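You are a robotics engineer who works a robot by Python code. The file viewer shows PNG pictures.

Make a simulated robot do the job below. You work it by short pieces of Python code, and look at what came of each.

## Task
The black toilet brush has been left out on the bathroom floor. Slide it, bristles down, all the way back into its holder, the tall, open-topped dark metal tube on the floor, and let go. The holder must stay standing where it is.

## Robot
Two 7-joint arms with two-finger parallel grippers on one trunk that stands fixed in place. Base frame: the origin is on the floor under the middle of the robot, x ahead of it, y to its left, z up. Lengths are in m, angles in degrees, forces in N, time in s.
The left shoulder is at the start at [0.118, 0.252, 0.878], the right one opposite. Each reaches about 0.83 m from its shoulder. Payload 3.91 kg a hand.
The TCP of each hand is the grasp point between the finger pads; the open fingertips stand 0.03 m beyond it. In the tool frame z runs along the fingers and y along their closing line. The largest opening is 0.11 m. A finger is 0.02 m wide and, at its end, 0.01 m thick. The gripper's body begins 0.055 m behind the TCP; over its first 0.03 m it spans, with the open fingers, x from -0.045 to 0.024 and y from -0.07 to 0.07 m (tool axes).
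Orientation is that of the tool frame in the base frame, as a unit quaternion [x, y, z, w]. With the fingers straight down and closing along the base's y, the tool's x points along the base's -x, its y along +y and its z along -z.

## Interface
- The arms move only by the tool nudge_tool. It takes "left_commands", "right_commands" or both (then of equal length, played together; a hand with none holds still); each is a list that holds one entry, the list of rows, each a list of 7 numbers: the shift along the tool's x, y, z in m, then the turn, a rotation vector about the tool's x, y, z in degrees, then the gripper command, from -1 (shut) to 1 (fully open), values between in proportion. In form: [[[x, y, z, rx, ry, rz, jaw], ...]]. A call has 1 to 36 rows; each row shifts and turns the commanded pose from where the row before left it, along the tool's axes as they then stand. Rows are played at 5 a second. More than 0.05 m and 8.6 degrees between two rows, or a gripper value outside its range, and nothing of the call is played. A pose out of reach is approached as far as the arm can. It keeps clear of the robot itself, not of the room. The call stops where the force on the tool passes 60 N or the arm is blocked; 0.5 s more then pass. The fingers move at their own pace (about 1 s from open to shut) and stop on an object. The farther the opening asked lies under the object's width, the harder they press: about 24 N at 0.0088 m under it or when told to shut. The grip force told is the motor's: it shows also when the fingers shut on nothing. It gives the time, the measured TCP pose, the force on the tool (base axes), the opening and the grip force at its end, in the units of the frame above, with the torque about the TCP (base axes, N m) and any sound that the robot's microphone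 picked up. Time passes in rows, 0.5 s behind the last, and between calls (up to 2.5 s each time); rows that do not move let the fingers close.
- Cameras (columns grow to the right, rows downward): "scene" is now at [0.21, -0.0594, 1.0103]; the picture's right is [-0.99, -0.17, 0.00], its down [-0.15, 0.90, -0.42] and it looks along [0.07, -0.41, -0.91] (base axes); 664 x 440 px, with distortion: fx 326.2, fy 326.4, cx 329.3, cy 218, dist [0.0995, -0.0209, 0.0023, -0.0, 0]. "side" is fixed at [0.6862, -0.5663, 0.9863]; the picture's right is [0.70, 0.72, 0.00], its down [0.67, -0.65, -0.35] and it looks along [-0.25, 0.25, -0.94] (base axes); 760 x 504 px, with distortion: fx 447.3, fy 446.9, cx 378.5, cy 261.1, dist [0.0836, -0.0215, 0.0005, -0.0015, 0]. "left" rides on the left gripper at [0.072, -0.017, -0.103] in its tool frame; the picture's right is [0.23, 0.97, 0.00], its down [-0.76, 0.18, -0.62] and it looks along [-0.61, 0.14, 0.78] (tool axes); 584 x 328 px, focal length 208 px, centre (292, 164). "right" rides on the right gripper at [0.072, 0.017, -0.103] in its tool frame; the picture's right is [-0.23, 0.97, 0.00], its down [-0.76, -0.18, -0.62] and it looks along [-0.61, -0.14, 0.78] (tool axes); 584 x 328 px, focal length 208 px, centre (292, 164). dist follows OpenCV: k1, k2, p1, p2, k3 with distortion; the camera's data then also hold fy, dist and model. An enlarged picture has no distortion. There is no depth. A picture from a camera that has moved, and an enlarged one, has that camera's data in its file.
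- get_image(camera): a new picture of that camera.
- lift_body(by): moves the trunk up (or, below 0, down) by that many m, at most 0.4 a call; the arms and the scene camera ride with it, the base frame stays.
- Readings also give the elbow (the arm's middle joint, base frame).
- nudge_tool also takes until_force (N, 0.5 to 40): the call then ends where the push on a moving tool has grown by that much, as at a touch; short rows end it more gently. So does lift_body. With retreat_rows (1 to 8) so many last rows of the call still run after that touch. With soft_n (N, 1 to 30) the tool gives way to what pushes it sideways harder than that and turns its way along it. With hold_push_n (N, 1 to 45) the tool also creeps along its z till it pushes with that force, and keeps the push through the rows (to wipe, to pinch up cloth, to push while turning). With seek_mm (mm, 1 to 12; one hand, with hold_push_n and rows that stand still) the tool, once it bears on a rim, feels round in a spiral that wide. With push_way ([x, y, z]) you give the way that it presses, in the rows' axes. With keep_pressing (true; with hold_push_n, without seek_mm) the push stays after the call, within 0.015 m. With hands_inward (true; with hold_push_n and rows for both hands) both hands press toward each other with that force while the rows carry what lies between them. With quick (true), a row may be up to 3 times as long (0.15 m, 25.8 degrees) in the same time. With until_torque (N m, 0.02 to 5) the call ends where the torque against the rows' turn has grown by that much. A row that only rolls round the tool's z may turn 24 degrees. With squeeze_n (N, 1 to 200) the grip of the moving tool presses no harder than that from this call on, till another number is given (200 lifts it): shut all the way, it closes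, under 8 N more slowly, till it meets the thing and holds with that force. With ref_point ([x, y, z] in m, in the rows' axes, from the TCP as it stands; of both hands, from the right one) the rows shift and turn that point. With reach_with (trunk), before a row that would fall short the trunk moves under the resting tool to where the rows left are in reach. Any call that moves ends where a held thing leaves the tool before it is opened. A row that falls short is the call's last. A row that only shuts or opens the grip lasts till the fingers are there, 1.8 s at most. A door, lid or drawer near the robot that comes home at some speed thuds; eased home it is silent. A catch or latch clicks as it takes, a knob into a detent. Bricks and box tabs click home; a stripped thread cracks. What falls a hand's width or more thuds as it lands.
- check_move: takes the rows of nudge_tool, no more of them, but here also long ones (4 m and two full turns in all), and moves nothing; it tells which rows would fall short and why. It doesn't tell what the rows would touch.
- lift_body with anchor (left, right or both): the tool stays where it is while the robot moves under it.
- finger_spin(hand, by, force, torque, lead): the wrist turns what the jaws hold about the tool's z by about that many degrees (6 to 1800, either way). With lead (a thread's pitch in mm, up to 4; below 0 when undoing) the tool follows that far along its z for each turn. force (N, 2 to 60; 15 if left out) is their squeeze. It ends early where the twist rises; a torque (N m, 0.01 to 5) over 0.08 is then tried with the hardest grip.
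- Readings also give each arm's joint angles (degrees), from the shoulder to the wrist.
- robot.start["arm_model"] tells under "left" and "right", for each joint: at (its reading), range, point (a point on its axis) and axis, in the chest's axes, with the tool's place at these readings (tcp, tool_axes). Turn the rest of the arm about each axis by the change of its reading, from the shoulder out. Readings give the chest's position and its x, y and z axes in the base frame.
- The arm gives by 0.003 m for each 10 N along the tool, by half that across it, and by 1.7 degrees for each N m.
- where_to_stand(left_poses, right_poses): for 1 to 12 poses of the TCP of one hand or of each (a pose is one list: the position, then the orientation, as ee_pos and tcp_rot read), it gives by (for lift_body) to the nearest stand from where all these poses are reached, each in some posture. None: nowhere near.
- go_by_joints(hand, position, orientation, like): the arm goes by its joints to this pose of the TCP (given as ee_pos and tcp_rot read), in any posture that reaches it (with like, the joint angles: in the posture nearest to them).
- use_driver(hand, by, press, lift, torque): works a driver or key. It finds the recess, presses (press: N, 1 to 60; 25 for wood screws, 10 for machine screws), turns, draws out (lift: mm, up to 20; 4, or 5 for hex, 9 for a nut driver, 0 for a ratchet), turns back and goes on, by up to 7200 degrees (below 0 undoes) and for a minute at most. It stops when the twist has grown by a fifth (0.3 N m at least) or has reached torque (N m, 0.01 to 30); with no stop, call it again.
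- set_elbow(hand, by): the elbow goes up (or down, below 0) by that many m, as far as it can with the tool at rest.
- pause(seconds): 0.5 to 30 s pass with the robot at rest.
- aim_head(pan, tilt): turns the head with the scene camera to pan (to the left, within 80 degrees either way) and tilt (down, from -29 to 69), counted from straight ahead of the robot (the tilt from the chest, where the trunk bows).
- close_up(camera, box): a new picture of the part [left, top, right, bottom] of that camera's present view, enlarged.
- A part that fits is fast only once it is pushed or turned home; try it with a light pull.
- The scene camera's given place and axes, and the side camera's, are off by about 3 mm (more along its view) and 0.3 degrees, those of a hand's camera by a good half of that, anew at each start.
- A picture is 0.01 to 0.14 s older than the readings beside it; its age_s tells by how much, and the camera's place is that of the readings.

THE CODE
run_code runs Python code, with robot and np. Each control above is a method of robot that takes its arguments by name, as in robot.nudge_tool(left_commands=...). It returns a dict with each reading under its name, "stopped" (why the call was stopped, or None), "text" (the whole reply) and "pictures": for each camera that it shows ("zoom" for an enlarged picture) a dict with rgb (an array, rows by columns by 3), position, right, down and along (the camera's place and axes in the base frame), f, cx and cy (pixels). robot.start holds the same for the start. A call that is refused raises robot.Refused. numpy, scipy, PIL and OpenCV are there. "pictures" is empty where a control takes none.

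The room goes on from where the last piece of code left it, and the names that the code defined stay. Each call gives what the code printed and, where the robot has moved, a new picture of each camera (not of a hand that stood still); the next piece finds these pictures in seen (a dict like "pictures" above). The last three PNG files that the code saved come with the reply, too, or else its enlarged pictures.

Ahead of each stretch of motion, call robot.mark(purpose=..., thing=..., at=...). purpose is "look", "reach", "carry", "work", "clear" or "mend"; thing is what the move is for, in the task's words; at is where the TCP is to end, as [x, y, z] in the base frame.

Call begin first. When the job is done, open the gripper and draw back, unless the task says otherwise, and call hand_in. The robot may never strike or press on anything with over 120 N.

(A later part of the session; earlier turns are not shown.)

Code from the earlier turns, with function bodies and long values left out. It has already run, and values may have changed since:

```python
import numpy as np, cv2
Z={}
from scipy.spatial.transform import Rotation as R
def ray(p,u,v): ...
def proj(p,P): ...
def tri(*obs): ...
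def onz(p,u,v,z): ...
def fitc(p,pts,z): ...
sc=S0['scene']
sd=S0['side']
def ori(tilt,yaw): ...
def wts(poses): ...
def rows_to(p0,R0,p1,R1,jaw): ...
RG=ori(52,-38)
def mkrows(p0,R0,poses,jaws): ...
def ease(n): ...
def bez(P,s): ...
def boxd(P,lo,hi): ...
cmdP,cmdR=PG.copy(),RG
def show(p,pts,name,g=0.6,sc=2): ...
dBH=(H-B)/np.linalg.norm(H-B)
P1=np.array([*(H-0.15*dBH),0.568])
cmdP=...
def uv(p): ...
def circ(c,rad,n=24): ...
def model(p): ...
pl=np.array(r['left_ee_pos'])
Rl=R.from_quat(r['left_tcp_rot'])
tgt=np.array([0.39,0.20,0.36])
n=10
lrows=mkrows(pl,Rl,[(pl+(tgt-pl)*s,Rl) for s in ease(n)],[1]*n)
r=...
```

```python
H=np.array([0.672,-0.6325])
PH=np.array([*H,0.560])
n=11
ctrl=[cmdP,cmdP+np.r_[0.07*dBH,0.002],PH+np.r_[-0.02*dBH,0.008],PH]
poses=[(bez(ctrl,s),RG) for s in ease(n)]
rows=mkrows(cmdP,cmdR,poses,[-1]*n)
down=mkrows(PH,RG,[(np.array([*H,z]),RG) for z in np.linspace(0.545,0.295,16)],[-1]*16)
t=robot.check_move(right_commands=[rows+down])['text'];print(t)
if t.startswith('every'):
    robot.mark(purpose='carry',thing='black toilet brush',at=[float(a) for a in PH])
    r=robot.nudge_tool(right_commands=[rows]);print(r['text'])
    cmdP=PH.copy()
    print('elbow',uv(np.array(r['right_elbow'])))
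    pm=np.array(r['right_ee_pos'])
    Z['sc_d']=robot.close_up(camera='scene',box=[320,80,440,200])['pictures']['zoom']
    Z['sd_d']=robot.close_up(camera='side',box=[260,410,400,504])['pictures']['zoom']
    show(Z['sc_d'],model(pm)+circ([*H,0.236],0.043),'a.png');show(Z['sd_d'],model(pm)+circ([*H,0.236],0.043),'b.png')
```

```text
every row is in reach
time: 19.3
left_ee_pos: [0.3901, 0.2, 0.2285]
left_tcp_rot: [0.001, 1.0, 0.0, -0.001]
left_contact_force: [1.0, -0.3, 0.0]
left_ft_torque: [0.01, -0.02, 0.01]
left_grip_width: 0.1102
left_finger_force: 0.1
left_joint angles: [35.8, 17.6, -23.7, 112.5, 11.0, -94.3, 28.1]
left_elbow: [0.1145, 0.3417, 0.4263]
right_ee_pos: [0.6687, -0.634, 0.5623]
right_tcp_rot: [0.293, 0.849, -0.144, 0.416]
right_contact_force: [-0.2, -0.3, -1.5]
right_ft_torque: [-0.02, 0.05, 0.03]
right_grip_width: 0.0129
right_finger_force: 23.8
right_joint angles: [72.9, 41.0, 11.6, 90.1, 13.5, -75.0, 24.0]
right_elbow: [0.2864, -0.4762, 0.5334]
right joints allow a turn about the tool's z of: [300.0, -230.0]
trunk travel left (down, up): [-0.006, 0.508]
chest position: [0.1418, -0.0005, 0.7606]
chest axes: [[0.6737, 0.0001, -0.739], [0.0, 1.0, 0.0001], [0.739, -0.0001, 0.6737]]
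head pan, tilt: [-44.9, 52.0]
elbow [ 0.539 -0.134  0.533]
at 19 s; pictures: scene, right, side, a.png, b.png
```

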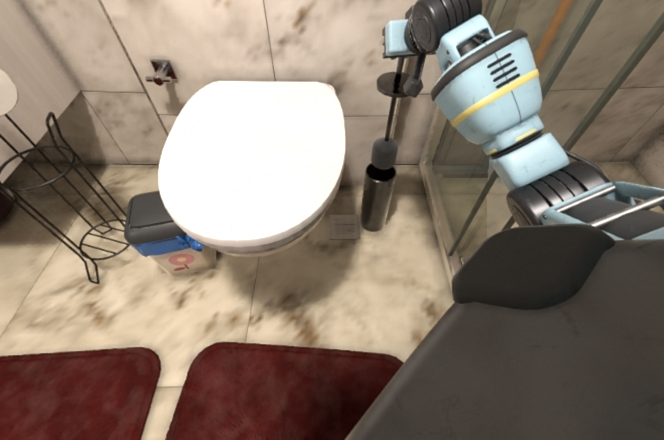

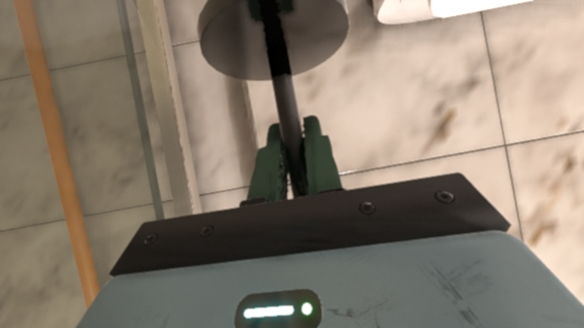

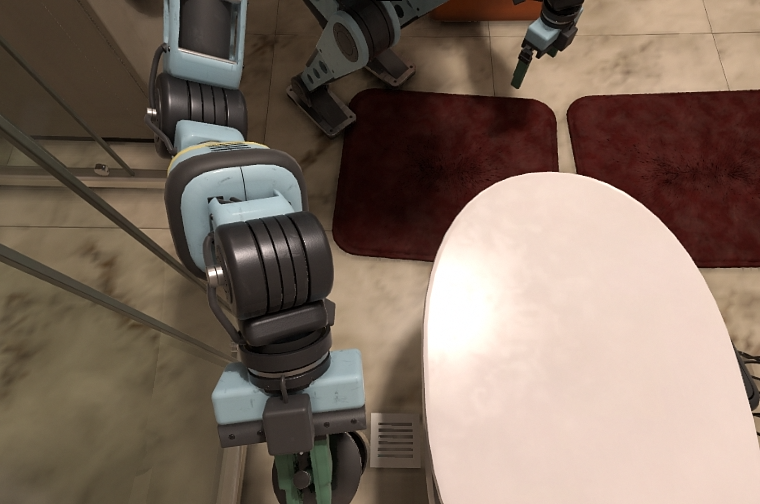

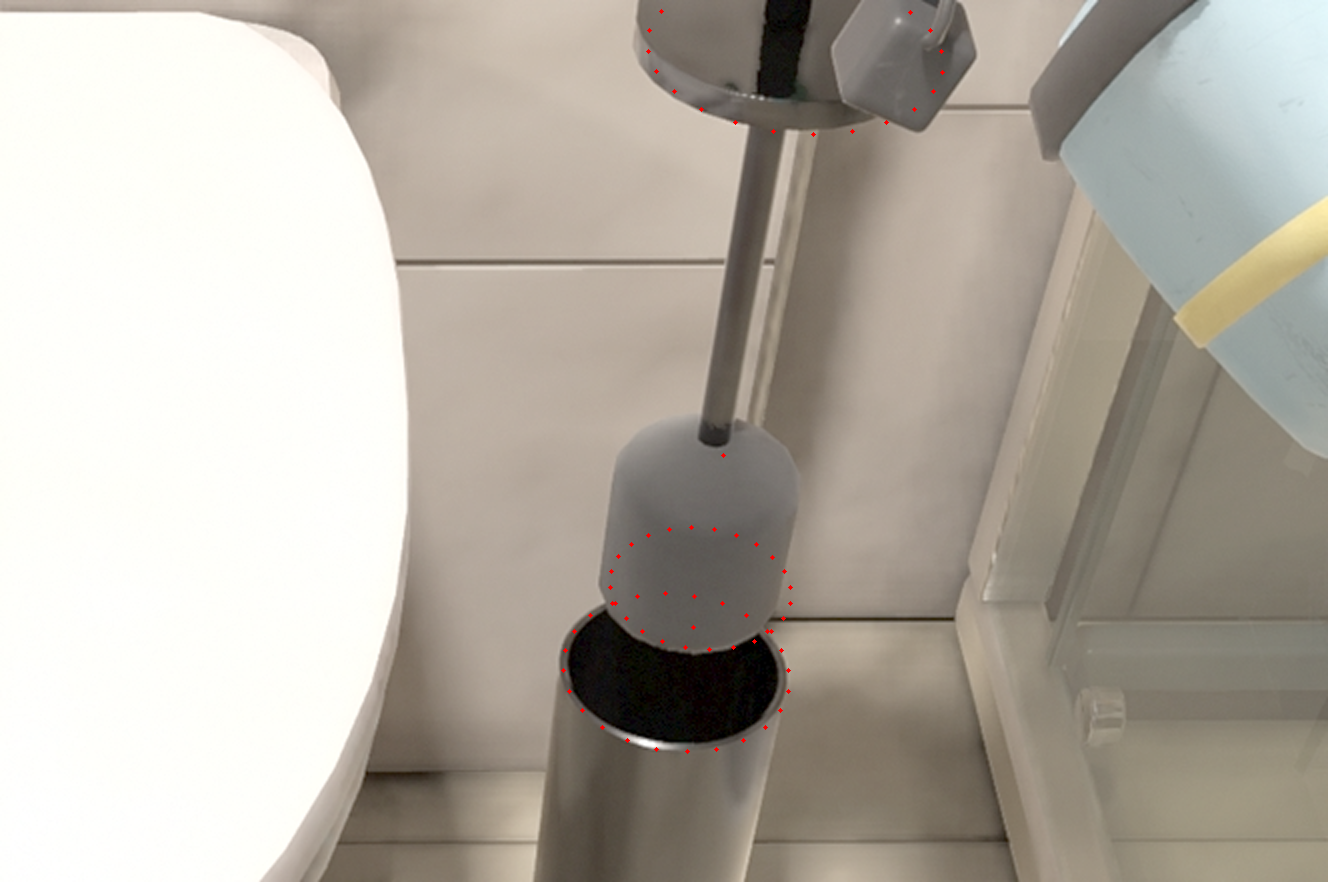

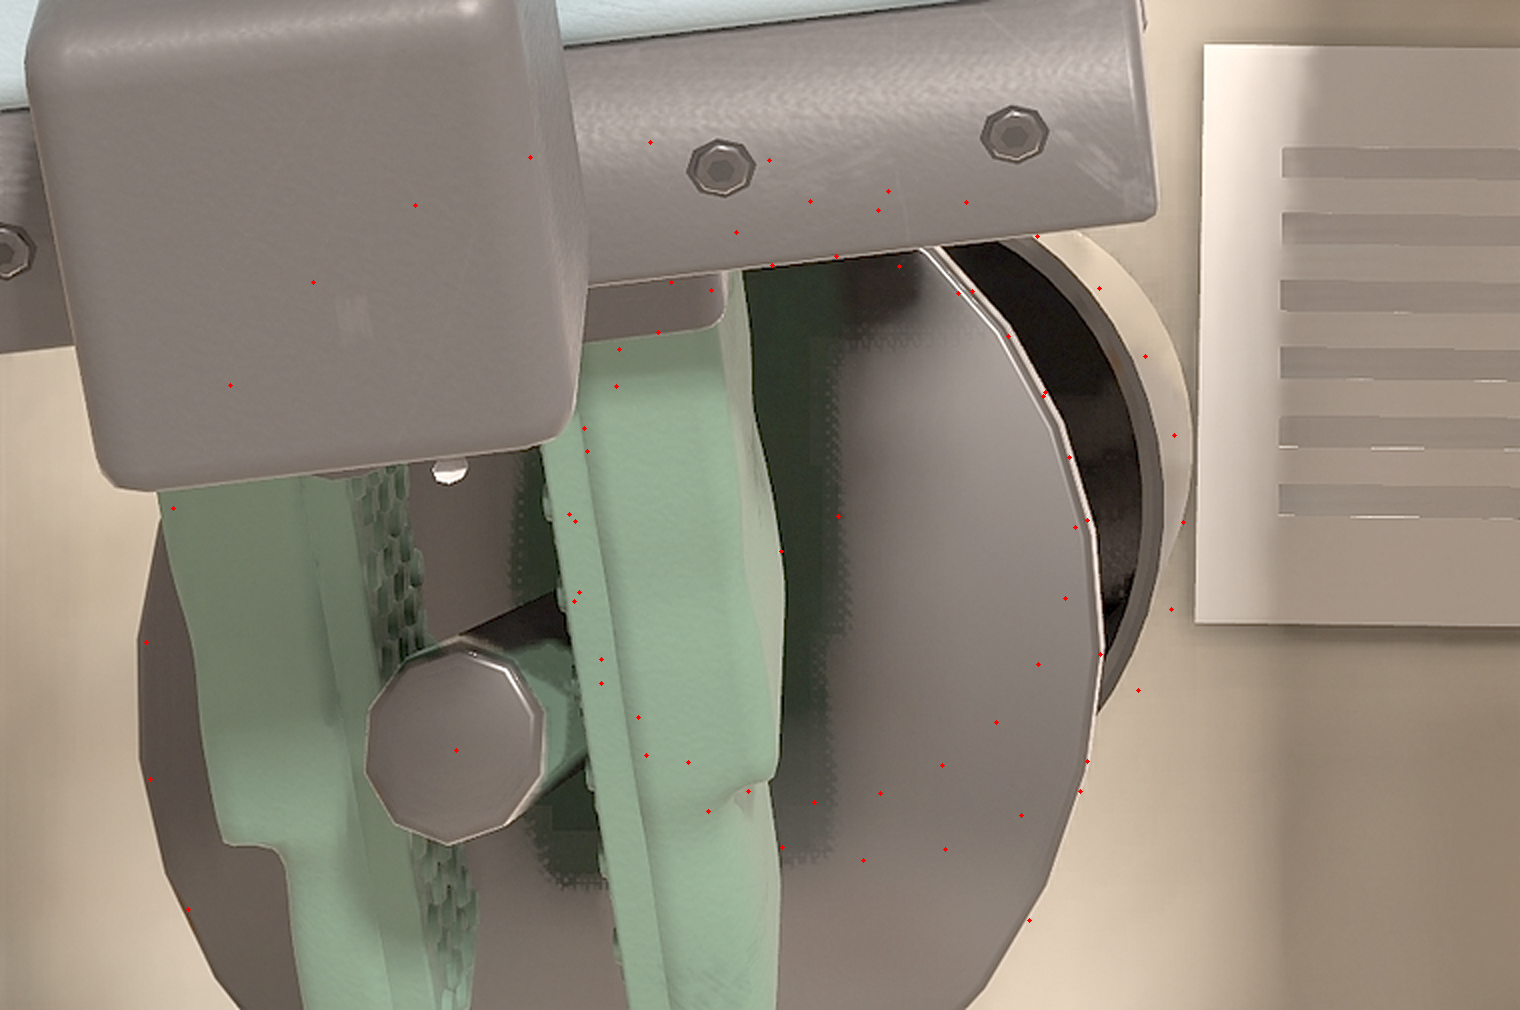

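```python
H2=H+np.array([0.0007,0.0005])
P2=np.array([*H2,0.46])
n=20
poses=[(np.array([*(H+(H2-H)*min(1,(i+1)/4)),cmdP[2]+(P2[2]-cmdP[2])*(i+1)/n]),RG) for i in range(n)]
rows=mkrows(cmdP,cmdR,poses,[-1]*n)
robot.mark(purpose='carry',thing='black toilet brush into its holder',at=[float(a) for a in P2])
r=robot.nudge_tool(right_commands=[rows],until_force=3.5);print(r['text'])
print('elbow',uv(np.array(r['right_elbow'])))
pm=np.array(r['right_ee_pos'])
a=robot.close_up(camera='scene',box=[320,110,440,240])['pictures']['zoom']
show(a,model(pm)+circ([*H,0.236],0.043),'a.png')
```

```text
time: 23.7
left_ee_pos: [0.3901, 0.2, 0.2285]
left_tcp_rot: [0.001, 1.0, 0.0, -0.001]
left_contact_force: [-0.1, -0.4, -0.6]
left_ft_torque: [-0.02, 0.01, -0.01]
left_grip_width: 0.1102
left_finger_force: 0.1
left_joint angles: [35.8, 17.6, -23.7, 112.5, 11.0, -94.3, 28.1]
left_elbow: [0.1145, 0.3417, 0.4263]
right_ee_pos: [0.6707, -0.6323, 0.4618]
right_tcp_rot: [0.293, 0.849, -0.144, 0.416]
right_contact_force: [0.5, 0.6, -1.5]
right_ft_torque: [-0.02, -0.01, 0.02]
right_grip_width: 0.0129
right_finger_force: 24.5
right_joint angles: [66.1, 36.0, 11.4, 83.1, 9.1, -61.2, 26.1]
right_elbow: [0.2646, -0.4533, 0.5044]
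right joints allow a turn about the tool's z of: [310.0, -250.0]
trunk travel left (down, up): [-0.006, 0.508]
chest position: [0.1418, -0.0005, 0.7606]
chest axes: [[0.6737, 0.0001, -0.739], [0.0, 1.0, 0.0001], [0.739, -0.0001, 0.6737]]
head pan, tilt: [-44.9, 52.0]
elbow [ 0.508 -0.133  0.504]
at 24 s; pictures: scene, right, side, a.png
```

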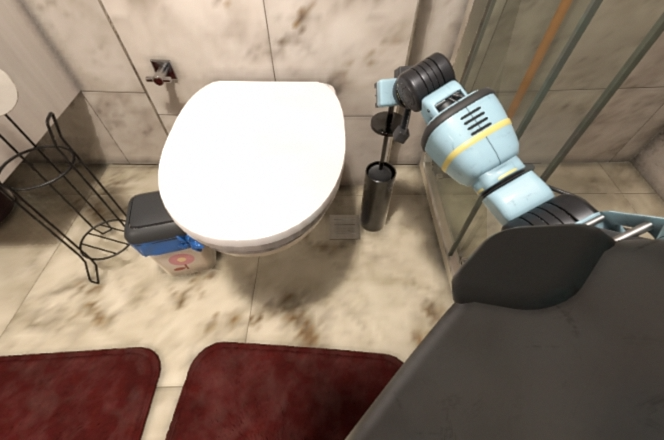

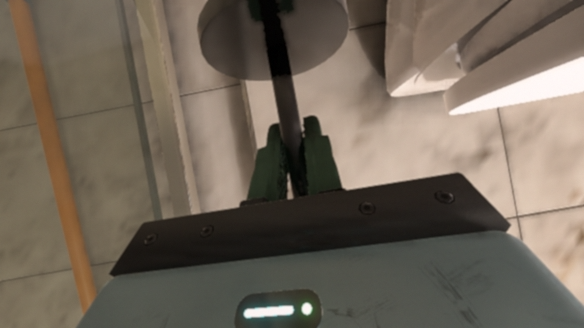

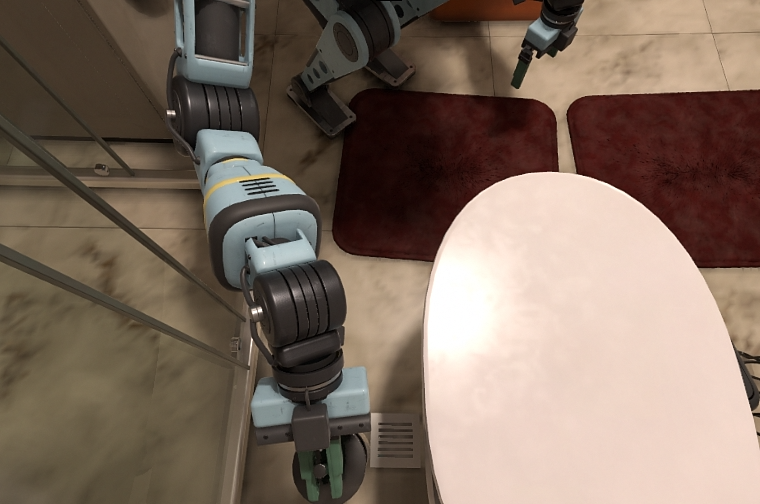

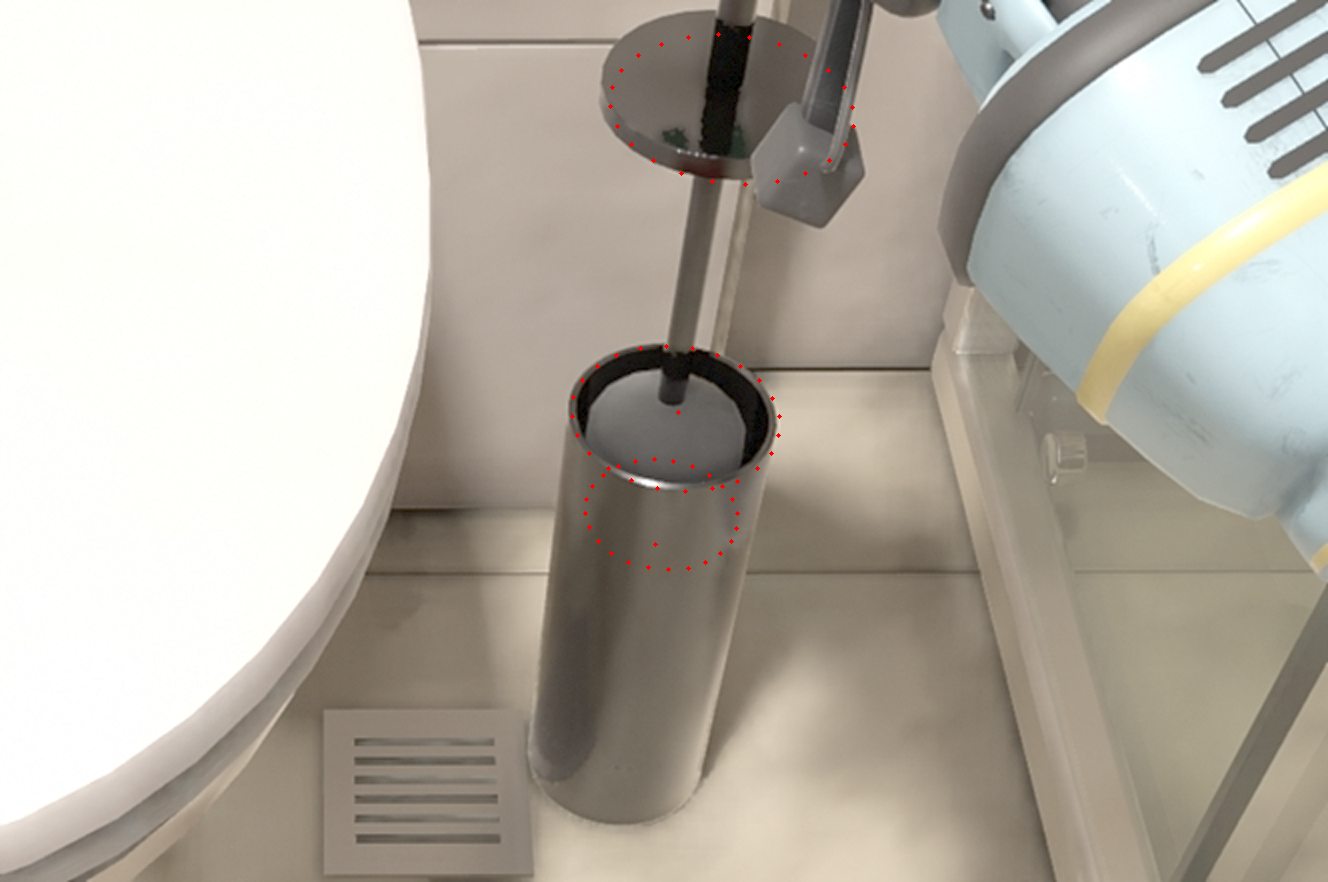

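```python
cmdP=P2.copy()
zs=list(np.linspace(0.45,0.33,13))+list(np.linspace(0.328,0.296,17))
poses=[(np.array([*(H2+(H-H2)*min(1,(i+1)/8)),z]),RG) for i,z in enumerate(zs)]
rows=mkrows(cmdP,cmdR,poses,[-1]*len(zs))
robot.mark(purpose='carry',thing='black toilet brush into its holder',at=[float(H[0]),float(H[1]),0.308])
r=robot.nudge_tool(right_commands=[rows],until_force=4);print(r['text'])
pm=np.array(r['right_ee_pos'])
a=robot.close_up(camera='scene',box=[330,135,430,240])['pictures']['zoom']
b=robot.close_up(camera='side',box=[280,400,410,504])['pictures']['zoom']
c=robot.close_up(camera='right',box=[180,0,400,210])['pictures']['zoom']
show(a,circ([*H,0.236],0.043),'a.png');show(b,circ([0.6696,-0.6334,0.236],0.0427),'b.png');show(c,None,'c.png')
```

```text
time: 32.1
left_ee_pos: [0.3901, 0.2, 0.2285]
left_tcp_rot: [0.001, 1.0, 0.0, -0.001]
left_contact_force: [0.2, -0.1, -0.8]
left_ft_torque: [0.01, -0.01, 0.04]
left_grip_width: 0.1102
left_finger_force: 0.1
left_joint angles: [35.8, 17.6, -23.7, 112.5, 11.0, -94.3, 28.1]
left_elbow: [0.1145, 0.3417, 0.4263]
right_ee_pos: [0.6703, -0.6332, 0.3113]
right_tcp_rot: [0.293, 0.849, -0.144, 0.416]
right_contact_force: [-0.2, 0.1, 0.7]
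right_ft_torque: [0.01, 0.02, 0.0]
right_grip_width: 0.0129
right_finger_force: 23.4
right_joint angles: [66.3, 29.0, 9.3, 59.6, 1.4, -36.3, 28.6]
right_elbow: [0.2725, -0.4184, 0.4802]
right joints allow a turn about the tool's z of: [300.0, -310.0]
trunk travel left (down, up): [-0.006, 0.508]
chest position: [0.1418, -0.0004, 0.7606]
chest axes: [[0.6738, 0.0, -0.7389], [0.0, 1.0, 0.0], [0.7389, 0.0, 0.6738]]
head pan, tilt: [-44.9, 52.0]
stopped in row 26 (right hand): the force on the tool changed by as much as was asked; the commanded pose now lies on the row's line, as far along as the tool got
at 32 s; pictures: scene, right, side, a.png, b.png, c.png
```

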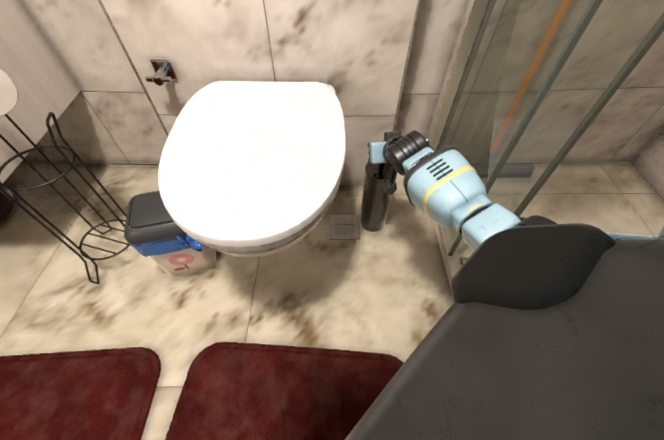

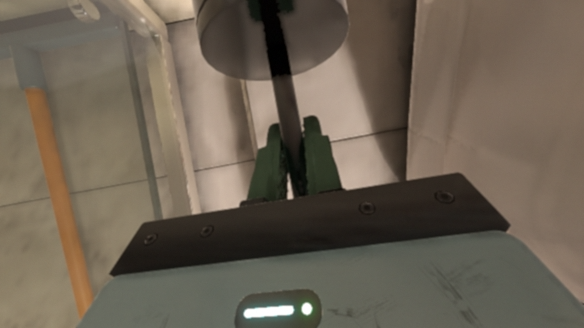

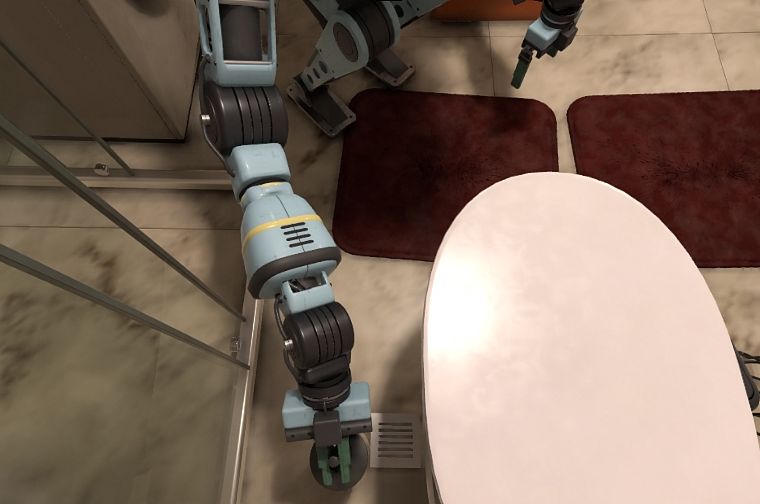

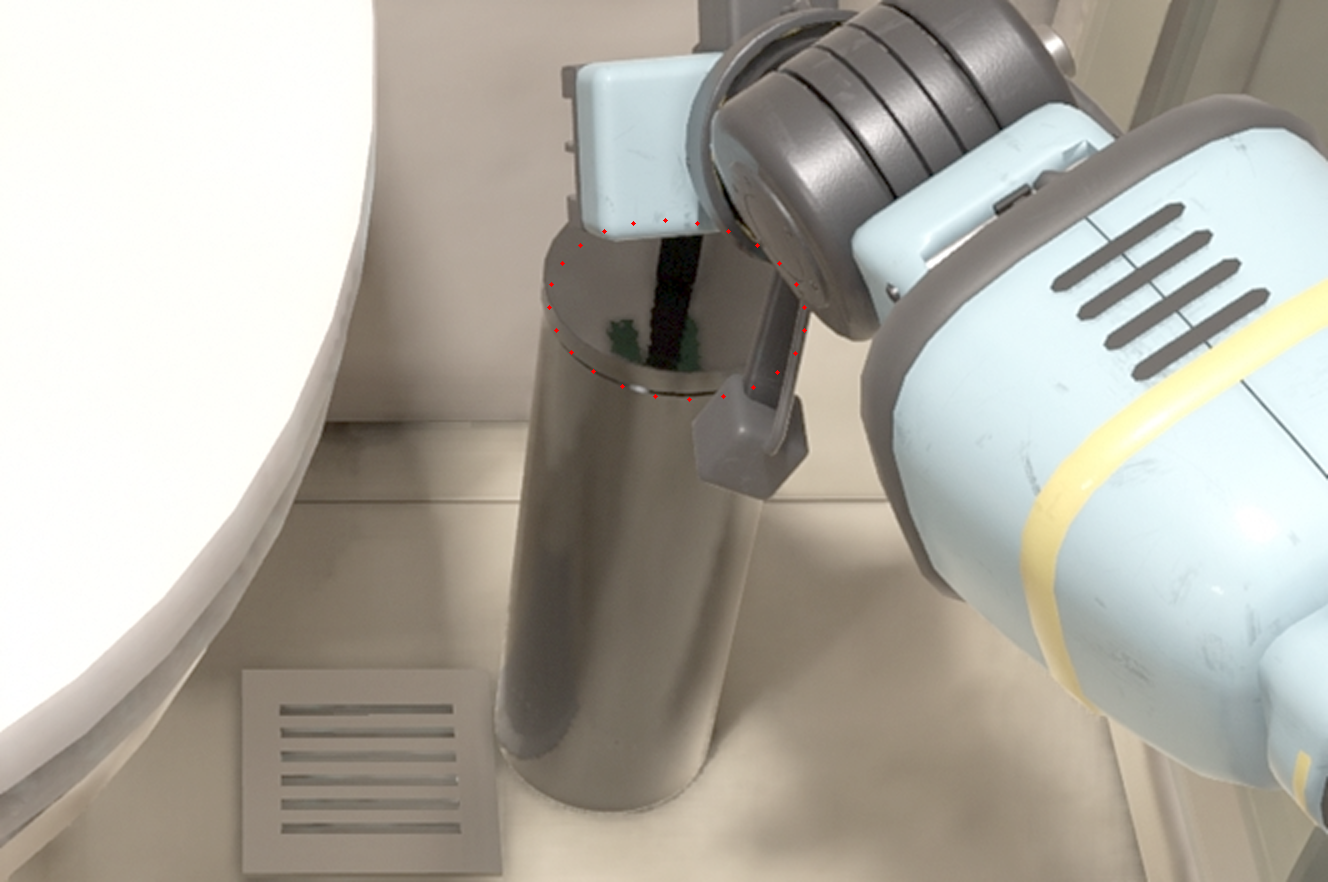

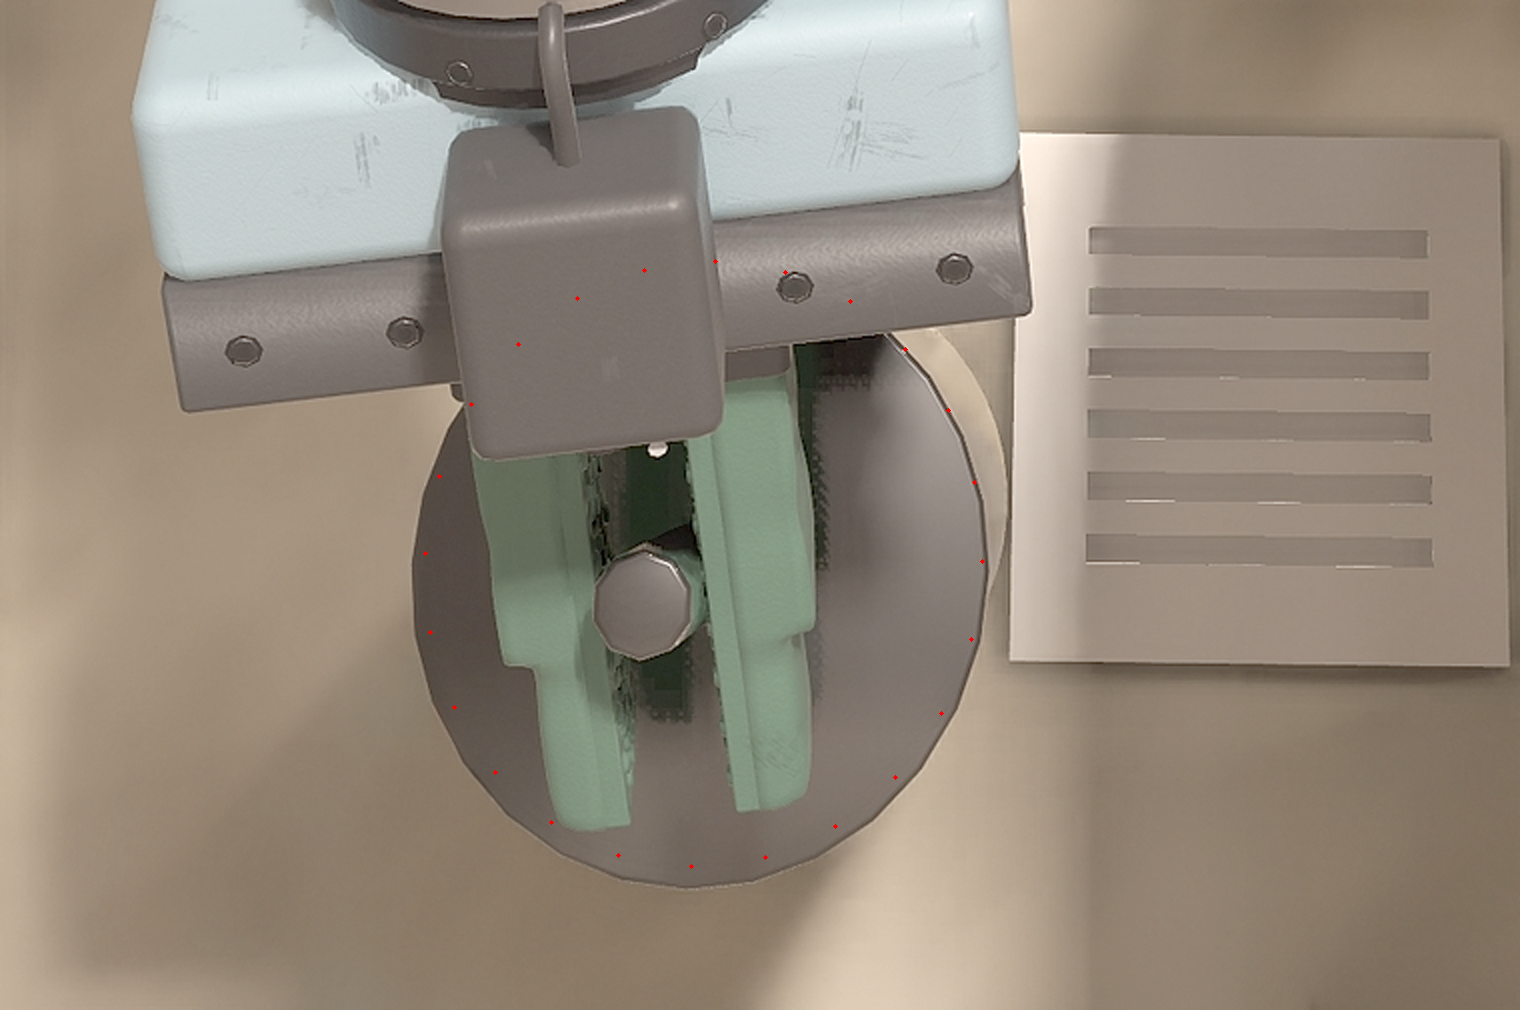

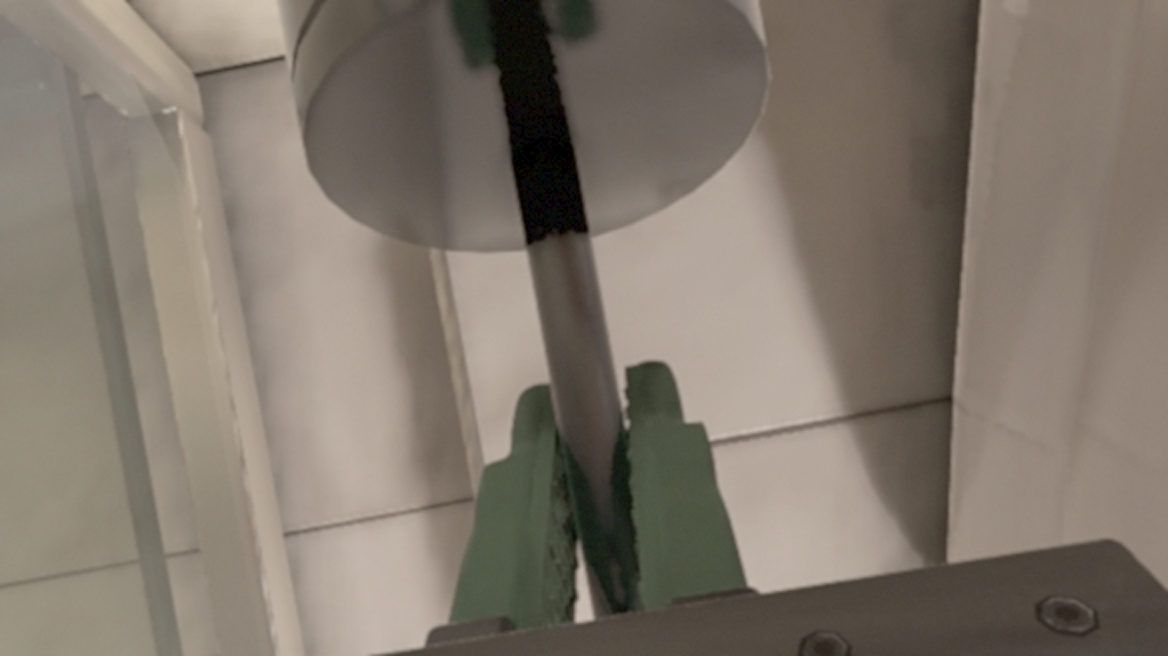

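```python
d=np.diff(np.r_[0,ease(10)])*0.16
rows=[[0,0,0,0,0,0,0.0]]+[[0,0,-float(x),0,0,0,float(min(1,0.2*(i+1)))] for i,x in enumerate(d)]
t=robot.check_move(right_commands=[rows])['text'];print(t)
if t.startswith('every'):
    robot.mark(purpose='clear',thing='black toilet brush',at=[float(a) for a in pm+RG.apply([0,0,-0.16])])
    r=robot.nudge_tool(right_commands=[rows]);print(r['text'])
    a=robot.close_up(camera='scene',box=[330,135,430,240])['pictures']['zoom']
    b=robot.close_up(camera='side',box=[280,400,410,504])['pictures']['zoom']
    c=robot.close_up(camera='right',box=[180,0,400,160])['pictures']['zoom']
    show(a,circ([*H,0.236],0.043),'a.png');show(b,circ([0.6696,-0.6334,0.236],0.0427),'b.png');show(c,None,'c.png')
```

```text
every row is in reach
time: 35.0
left_ee_pos: [0.3901, 0.2, 0.2285]
left_tcp_rot: [0.001, 1.0, 0.0, -0.001]
left_contact_force: [-0.7, -0.5, -0.4]
left_ft_torque: [0.0, 0.01, -0.02]
left_grip_width: 0.1102
left_finger_force: 0.0
left_joint angles: [35.8, 17.6, -23.7, 112.5, 11.0, -94.3, 28.1]
left_elbow: [0.1145, 0.3417, 0.4263]
right_ee_pos: [0.5714, -0.5552, 0.4109]
right_tcp_rot: [0.293, 0.849, -0.145, 0.416]
right_contact_force: [-0.3, 0.0, -0.2]
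right_ft_torque: [0.01, -0.02, 0.02]
right_grip_width: 0.1102
right_finger_force: 0.1
right_joint angles: [42.9, 26.7, 17.9, 107.9, 1.8, -63.8, 32.4]
right_elbow: [0.162, -0.409, 0.451]
right joints allow a turn about the tool's z of: [180.0, -270.0]
trunk travel left (down, up): [-0.006, 0.508]
chest position: [0.1418, -0.0004, 0.7606]
chest axes: [[0.6738, 0.0, -0.739], [0.0, 1.0, 0.0], [0.739, 0.0, 0.6738]]
head pan, tilt: [-44.9, 52.0]
at 35 s; pictures: scene, right, side, a.png, b.png, c.png
```

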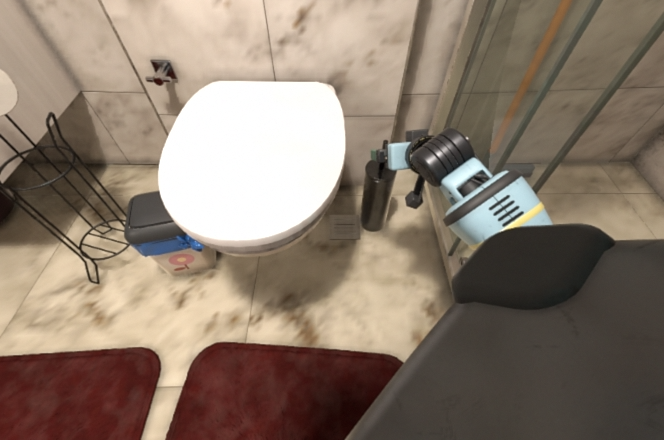

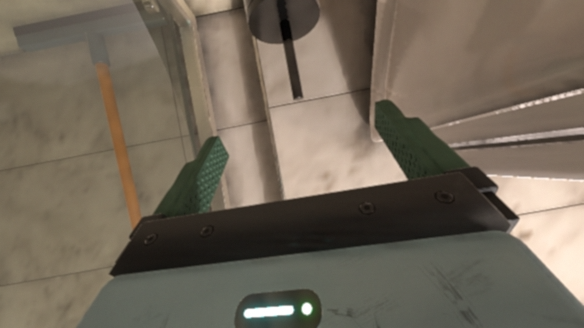

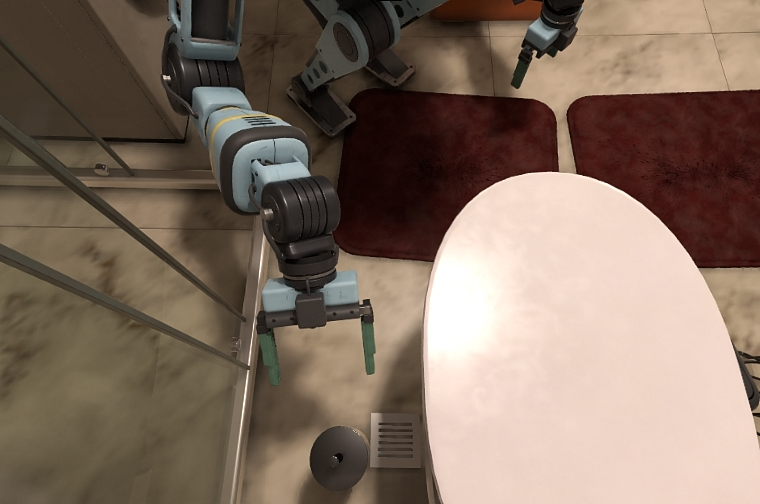

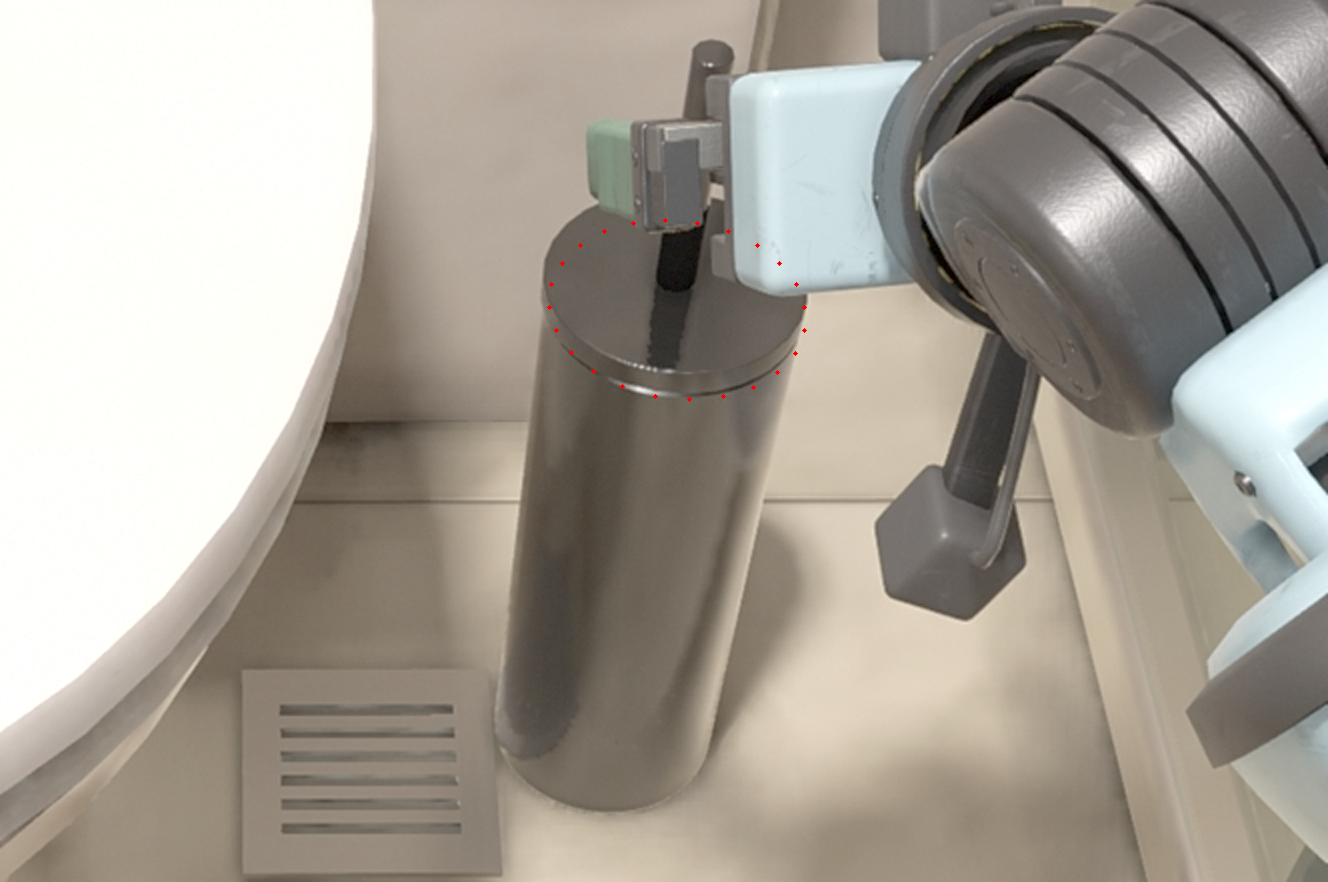

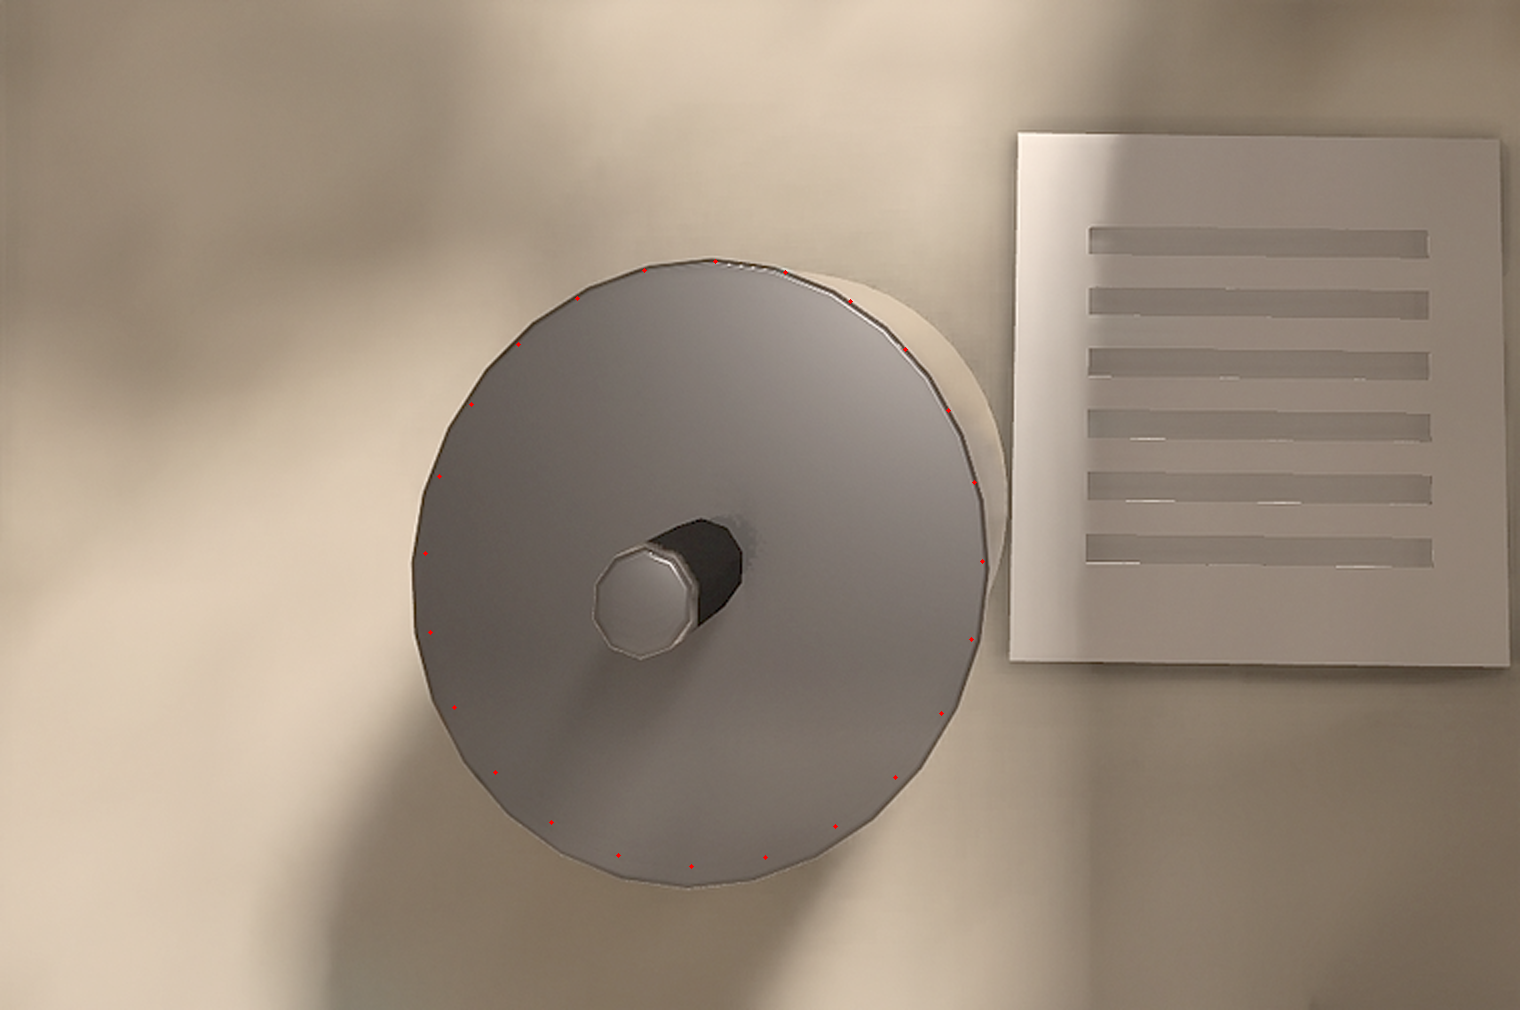

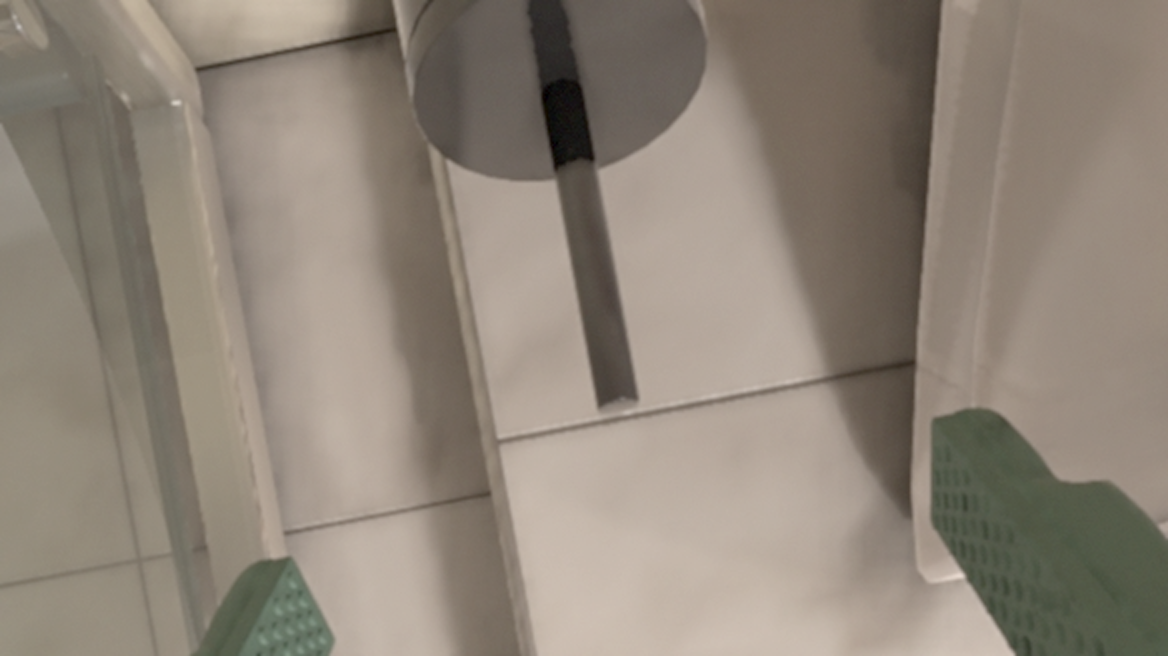

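Request:
hand_in()

```text
Handed in.
```

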